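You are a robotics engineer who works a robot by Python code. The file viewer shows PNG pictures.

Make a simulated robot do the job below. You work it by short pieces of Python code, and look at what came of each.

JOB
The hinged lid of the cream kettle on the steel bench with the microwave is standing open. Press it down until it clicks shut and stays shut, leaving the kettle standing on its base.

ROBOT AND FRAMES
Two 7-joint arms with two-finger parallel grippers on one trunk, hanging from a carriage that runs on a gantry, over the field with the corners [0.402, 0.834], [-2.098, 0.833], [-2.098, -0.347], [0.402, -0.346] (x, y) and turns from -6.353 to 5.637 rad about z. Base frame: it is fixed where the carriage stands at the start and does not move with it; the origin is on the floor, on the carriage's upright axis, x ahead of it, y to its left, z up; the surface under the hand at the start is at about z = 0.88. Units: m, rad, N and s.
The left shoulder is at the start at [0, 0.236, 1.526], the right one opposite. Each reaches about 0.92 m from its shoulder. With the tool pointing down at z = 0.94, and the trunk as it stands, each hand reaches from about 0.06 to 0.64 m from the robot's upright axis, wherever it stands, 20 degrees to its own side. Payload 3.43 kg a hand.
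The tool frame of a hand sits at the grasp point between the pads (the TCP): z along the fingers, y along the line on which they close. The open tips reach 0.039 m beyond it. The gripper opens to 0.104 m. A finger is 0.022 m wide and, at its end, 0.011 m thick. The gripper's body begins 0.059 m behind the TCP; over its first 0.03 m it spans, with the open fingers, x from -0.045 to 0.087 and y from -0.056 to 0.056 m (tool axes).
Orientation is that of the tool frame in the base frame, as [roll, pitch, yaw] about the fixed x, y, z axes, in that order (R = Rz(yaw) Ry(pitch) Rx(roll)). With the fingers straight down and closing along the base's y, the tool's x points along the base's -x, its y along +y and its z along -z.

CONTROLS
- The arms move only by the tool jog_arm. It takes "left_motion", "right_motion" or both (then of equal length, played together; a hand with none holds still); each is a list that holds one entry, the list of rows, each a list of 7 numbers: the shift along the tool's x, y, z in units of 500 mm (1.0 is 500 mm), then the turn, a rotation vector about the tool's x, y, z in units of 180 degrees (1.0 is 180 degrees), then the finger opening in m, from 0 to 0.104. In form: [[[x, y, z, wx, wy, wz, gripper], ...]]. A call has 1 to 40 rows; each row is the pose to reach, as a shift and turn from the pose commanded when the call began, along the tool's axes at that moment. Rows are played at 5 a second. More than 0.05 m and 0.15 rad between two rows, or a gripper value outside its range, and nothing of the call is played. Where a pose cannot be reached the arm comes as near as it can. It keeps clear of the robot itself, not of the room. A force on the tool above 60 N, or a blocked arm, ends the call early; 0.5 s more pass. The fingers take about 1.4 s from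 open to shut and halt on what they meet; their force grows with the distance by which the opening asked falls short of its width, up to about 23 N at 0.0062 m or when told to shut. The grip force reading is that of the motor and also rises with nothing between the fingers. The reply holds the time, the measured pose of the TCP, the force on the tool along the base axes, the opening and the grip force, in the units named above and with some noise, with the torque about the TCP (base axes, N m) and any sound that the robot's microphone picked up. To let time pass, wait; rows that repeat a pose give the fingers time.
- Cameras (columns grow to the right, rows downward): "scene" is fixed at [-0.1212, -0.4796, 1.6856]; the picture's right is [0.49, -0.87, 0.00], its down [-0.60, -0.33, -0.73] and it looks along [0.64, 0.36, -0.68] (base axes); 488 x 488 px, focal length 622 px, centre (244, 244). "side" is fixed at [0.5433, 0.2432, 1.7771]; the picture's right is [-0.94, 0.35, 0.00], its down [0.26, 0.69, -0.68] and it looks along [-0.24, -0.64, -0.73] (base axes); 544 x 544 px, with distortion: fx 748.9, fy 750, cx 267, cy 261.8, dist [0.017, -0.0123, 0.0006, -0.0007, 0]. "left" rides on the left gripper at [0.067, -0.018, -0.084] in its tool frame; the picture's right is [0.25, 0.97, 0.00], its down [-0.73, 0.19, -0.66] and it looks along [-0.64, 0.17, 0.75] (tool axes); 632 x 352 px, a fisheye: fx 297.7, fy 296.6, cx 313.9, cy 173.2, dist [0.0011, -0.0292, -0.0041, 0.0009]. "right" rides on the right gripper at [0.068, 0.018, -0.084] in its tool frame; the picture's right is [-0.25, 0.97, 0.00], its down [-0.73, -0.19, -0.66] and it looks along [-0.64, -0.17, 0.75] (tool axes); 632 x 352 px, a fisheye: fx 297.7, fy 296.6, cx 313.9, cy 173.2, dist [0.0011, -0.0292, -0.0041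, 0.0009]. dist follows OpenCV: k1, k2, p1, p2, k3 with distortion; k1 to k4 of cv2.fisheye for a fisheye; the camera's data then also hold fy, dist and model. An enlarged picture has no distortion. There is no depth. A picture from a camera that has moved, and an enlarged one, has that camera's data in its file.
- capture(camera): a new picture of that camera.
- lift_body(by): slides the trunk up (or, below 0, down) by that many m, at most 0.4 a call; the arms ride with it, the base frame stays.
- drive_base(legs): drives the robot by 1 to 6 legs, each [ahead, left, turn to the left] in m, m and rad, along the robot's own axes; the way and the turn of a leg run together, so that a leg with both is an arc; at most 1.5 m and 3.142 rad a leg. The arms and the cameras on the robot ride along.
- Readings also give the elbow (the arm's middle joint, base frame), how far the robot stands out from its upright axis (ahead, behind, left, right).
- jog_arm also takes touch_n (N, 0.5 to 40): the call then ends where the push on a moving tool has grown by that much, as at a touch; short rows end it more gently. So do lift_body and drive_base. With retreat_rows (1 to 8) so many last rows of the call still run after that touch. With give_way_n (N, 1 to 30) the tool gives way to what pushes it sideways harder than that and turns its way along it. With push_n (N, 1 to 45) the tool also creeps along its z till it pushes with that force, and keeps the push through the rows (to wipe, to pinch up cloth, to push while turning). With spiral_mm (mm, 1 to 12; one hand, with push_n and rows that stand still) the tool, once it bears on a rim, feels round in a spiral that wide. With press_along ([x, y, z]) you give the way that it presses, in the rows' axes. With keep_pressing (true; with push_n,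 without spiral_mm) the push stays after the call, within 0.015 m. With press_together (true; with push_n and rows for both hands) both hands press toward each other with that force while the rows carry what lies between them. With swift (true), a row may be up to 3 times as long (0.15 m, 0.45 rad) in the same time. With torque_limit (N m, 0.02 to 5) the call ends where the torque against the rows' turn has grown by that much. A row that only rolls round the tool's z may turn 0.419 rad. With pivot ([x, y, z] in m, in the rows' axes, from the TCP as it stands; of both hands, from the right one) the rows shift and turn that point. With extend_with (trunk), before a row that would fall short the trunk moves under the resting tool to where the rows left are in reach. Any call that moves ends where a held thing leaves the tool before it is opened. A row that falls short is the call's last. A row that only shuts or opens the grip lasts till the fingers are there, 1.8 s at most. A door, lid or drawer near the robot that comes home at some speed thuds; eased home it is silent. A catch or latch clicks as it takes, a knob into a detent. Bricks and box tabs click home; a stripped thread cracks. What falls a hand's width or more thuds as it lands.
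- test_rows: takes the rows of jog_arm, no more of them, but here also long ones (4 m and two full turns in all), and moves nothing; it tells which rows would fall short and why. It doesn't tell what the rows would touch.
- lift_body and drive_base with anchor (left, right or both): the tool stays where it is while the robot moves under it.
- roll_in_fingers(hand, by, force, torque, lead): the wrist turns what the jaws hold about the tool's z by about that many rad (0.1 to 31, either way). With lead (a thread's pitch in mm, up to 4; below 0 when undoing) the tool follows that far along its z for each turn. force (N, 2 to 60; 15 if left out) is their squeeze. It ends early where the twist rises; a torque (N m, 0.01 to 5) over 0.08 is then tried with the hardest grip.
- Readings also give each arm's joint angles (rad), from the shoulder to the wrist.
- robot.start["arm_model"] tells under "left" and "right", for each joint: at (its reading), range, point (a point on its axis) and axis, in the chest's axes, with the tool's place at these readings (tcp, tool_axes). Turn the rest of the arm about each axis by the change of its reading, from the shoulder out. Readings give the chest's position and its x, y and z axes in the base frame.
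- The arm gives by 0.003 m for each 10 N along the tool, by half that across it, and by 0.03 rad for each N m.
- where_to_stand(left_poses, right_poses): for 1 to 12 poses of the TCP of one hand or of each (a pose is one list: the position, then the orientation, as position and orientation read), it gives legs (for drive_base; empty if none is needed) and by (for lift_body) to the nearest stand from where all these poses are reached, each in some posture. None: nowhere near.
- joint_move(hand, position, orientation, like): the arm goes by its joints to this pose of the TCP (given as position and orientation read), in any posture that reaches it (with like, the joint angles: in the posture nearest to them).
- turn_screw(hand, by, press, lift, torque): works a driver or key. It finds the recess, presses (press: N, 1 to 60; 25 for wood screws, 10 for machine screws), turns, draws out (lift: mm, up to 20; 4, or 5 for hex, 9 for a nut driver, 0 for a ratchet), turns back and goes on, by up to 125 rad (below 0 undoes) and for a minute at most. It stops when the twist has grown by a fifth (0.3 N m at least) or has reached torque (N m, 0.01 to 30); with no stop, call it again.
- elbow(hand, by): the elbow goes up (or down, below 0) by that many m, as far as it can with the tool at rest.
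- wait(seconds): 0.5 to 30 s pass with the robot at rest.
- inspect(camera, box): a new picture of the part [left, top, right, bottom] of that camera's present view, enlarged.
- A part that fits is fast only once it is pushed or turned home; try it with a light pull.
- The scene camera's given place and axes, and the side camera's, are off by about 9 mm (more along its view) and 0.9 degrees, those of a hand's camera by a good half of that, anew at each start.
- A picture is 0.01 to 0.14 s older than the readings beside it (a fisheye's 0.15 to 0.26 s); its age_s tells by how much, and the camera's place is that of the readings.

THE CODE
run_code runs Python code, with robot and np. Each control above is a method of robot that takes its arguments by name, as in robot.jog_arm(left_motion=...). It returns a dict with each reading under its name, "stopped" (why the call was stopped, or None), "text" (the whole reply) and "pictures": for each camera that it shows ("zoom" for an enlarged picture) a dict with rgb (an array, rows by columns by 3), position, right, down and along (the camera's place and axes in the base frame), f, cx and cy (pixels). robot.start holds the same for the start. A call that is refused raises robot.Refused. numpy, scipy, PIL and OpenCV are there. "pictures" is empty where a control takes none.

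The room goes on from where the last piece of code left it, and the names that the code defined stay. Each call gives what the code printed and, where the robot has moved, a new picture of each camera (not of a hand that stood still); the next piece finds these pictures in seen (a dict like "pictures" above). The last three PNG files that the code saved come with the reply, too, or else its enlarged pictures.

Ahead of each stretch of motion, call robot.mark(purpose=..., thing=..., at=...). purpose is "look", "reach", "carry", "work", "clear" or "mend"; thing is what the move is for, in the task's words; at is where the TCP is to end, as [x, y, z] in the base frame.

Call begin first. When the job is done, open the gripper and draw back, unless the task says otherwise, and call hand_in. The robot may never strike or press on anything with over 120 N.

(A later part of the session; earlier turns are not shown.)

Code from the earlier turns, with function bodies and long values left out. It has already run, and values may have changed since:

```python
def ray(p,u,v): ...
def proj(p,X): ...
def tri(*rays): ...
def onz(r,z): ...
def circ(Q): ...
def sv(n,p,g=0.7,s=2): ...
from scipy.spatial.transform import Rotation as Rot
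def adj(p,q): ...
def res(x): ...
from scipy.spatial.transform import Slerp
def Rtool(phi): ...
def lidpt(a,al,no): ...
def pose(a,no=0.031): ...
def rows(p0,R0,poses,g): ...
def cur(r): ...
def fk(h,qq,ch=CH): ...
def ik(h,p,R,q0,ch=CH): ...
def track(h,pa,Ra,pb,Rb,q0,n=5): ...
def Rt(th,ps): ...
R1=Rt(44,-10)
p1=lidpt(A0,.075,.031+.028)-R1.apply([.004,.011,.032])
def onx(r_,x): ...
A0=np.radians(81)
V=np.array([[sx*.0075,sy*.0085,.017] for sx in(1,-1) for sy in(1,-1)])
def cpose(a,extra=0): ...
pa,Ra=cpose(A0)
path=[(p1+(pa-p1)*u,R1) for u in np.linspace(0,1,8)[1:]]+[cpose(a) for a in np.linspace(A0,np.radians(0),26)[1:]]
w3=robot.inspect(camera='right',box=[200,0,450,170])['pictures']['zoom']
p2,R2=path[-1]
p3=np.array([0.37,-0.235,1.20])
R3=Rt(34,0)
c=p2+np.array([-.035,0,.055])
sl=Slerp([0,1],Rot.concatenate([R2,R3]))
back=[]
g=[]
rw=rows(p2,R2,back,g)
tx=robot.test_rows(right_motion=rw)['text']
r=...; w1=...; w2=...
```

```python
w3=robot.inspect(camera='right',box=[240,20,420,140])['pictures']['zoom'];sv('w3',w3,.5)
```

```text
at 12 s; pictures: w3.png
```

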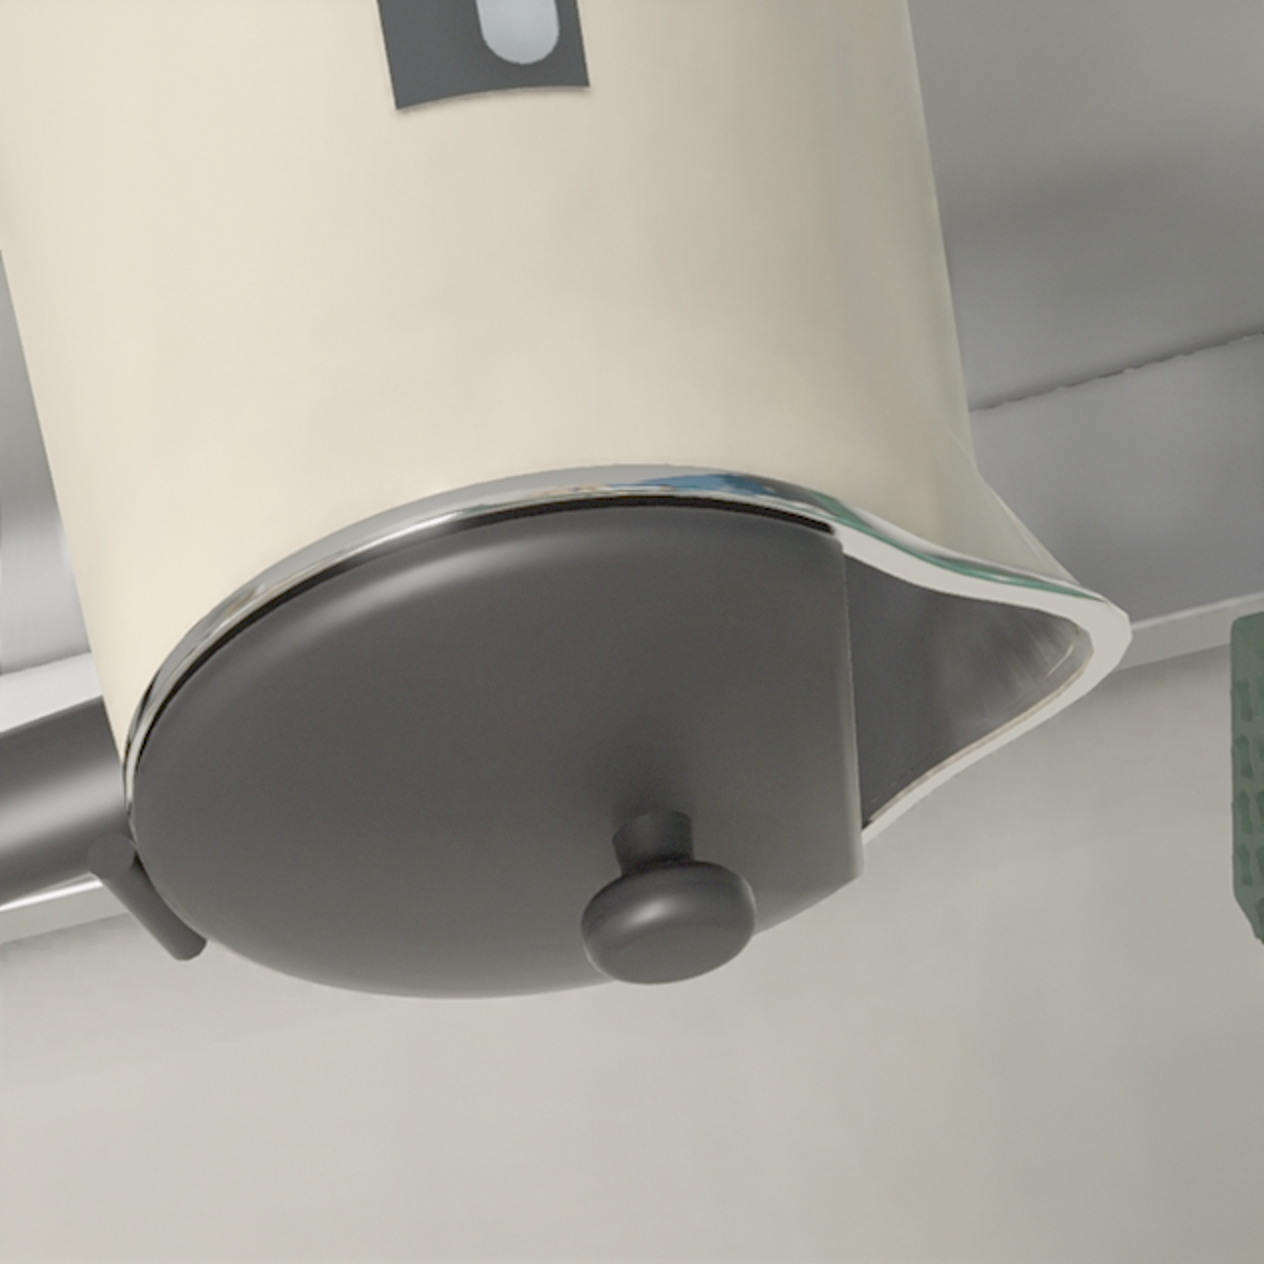

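Request:
hand_in()

```text
Handed in.
```

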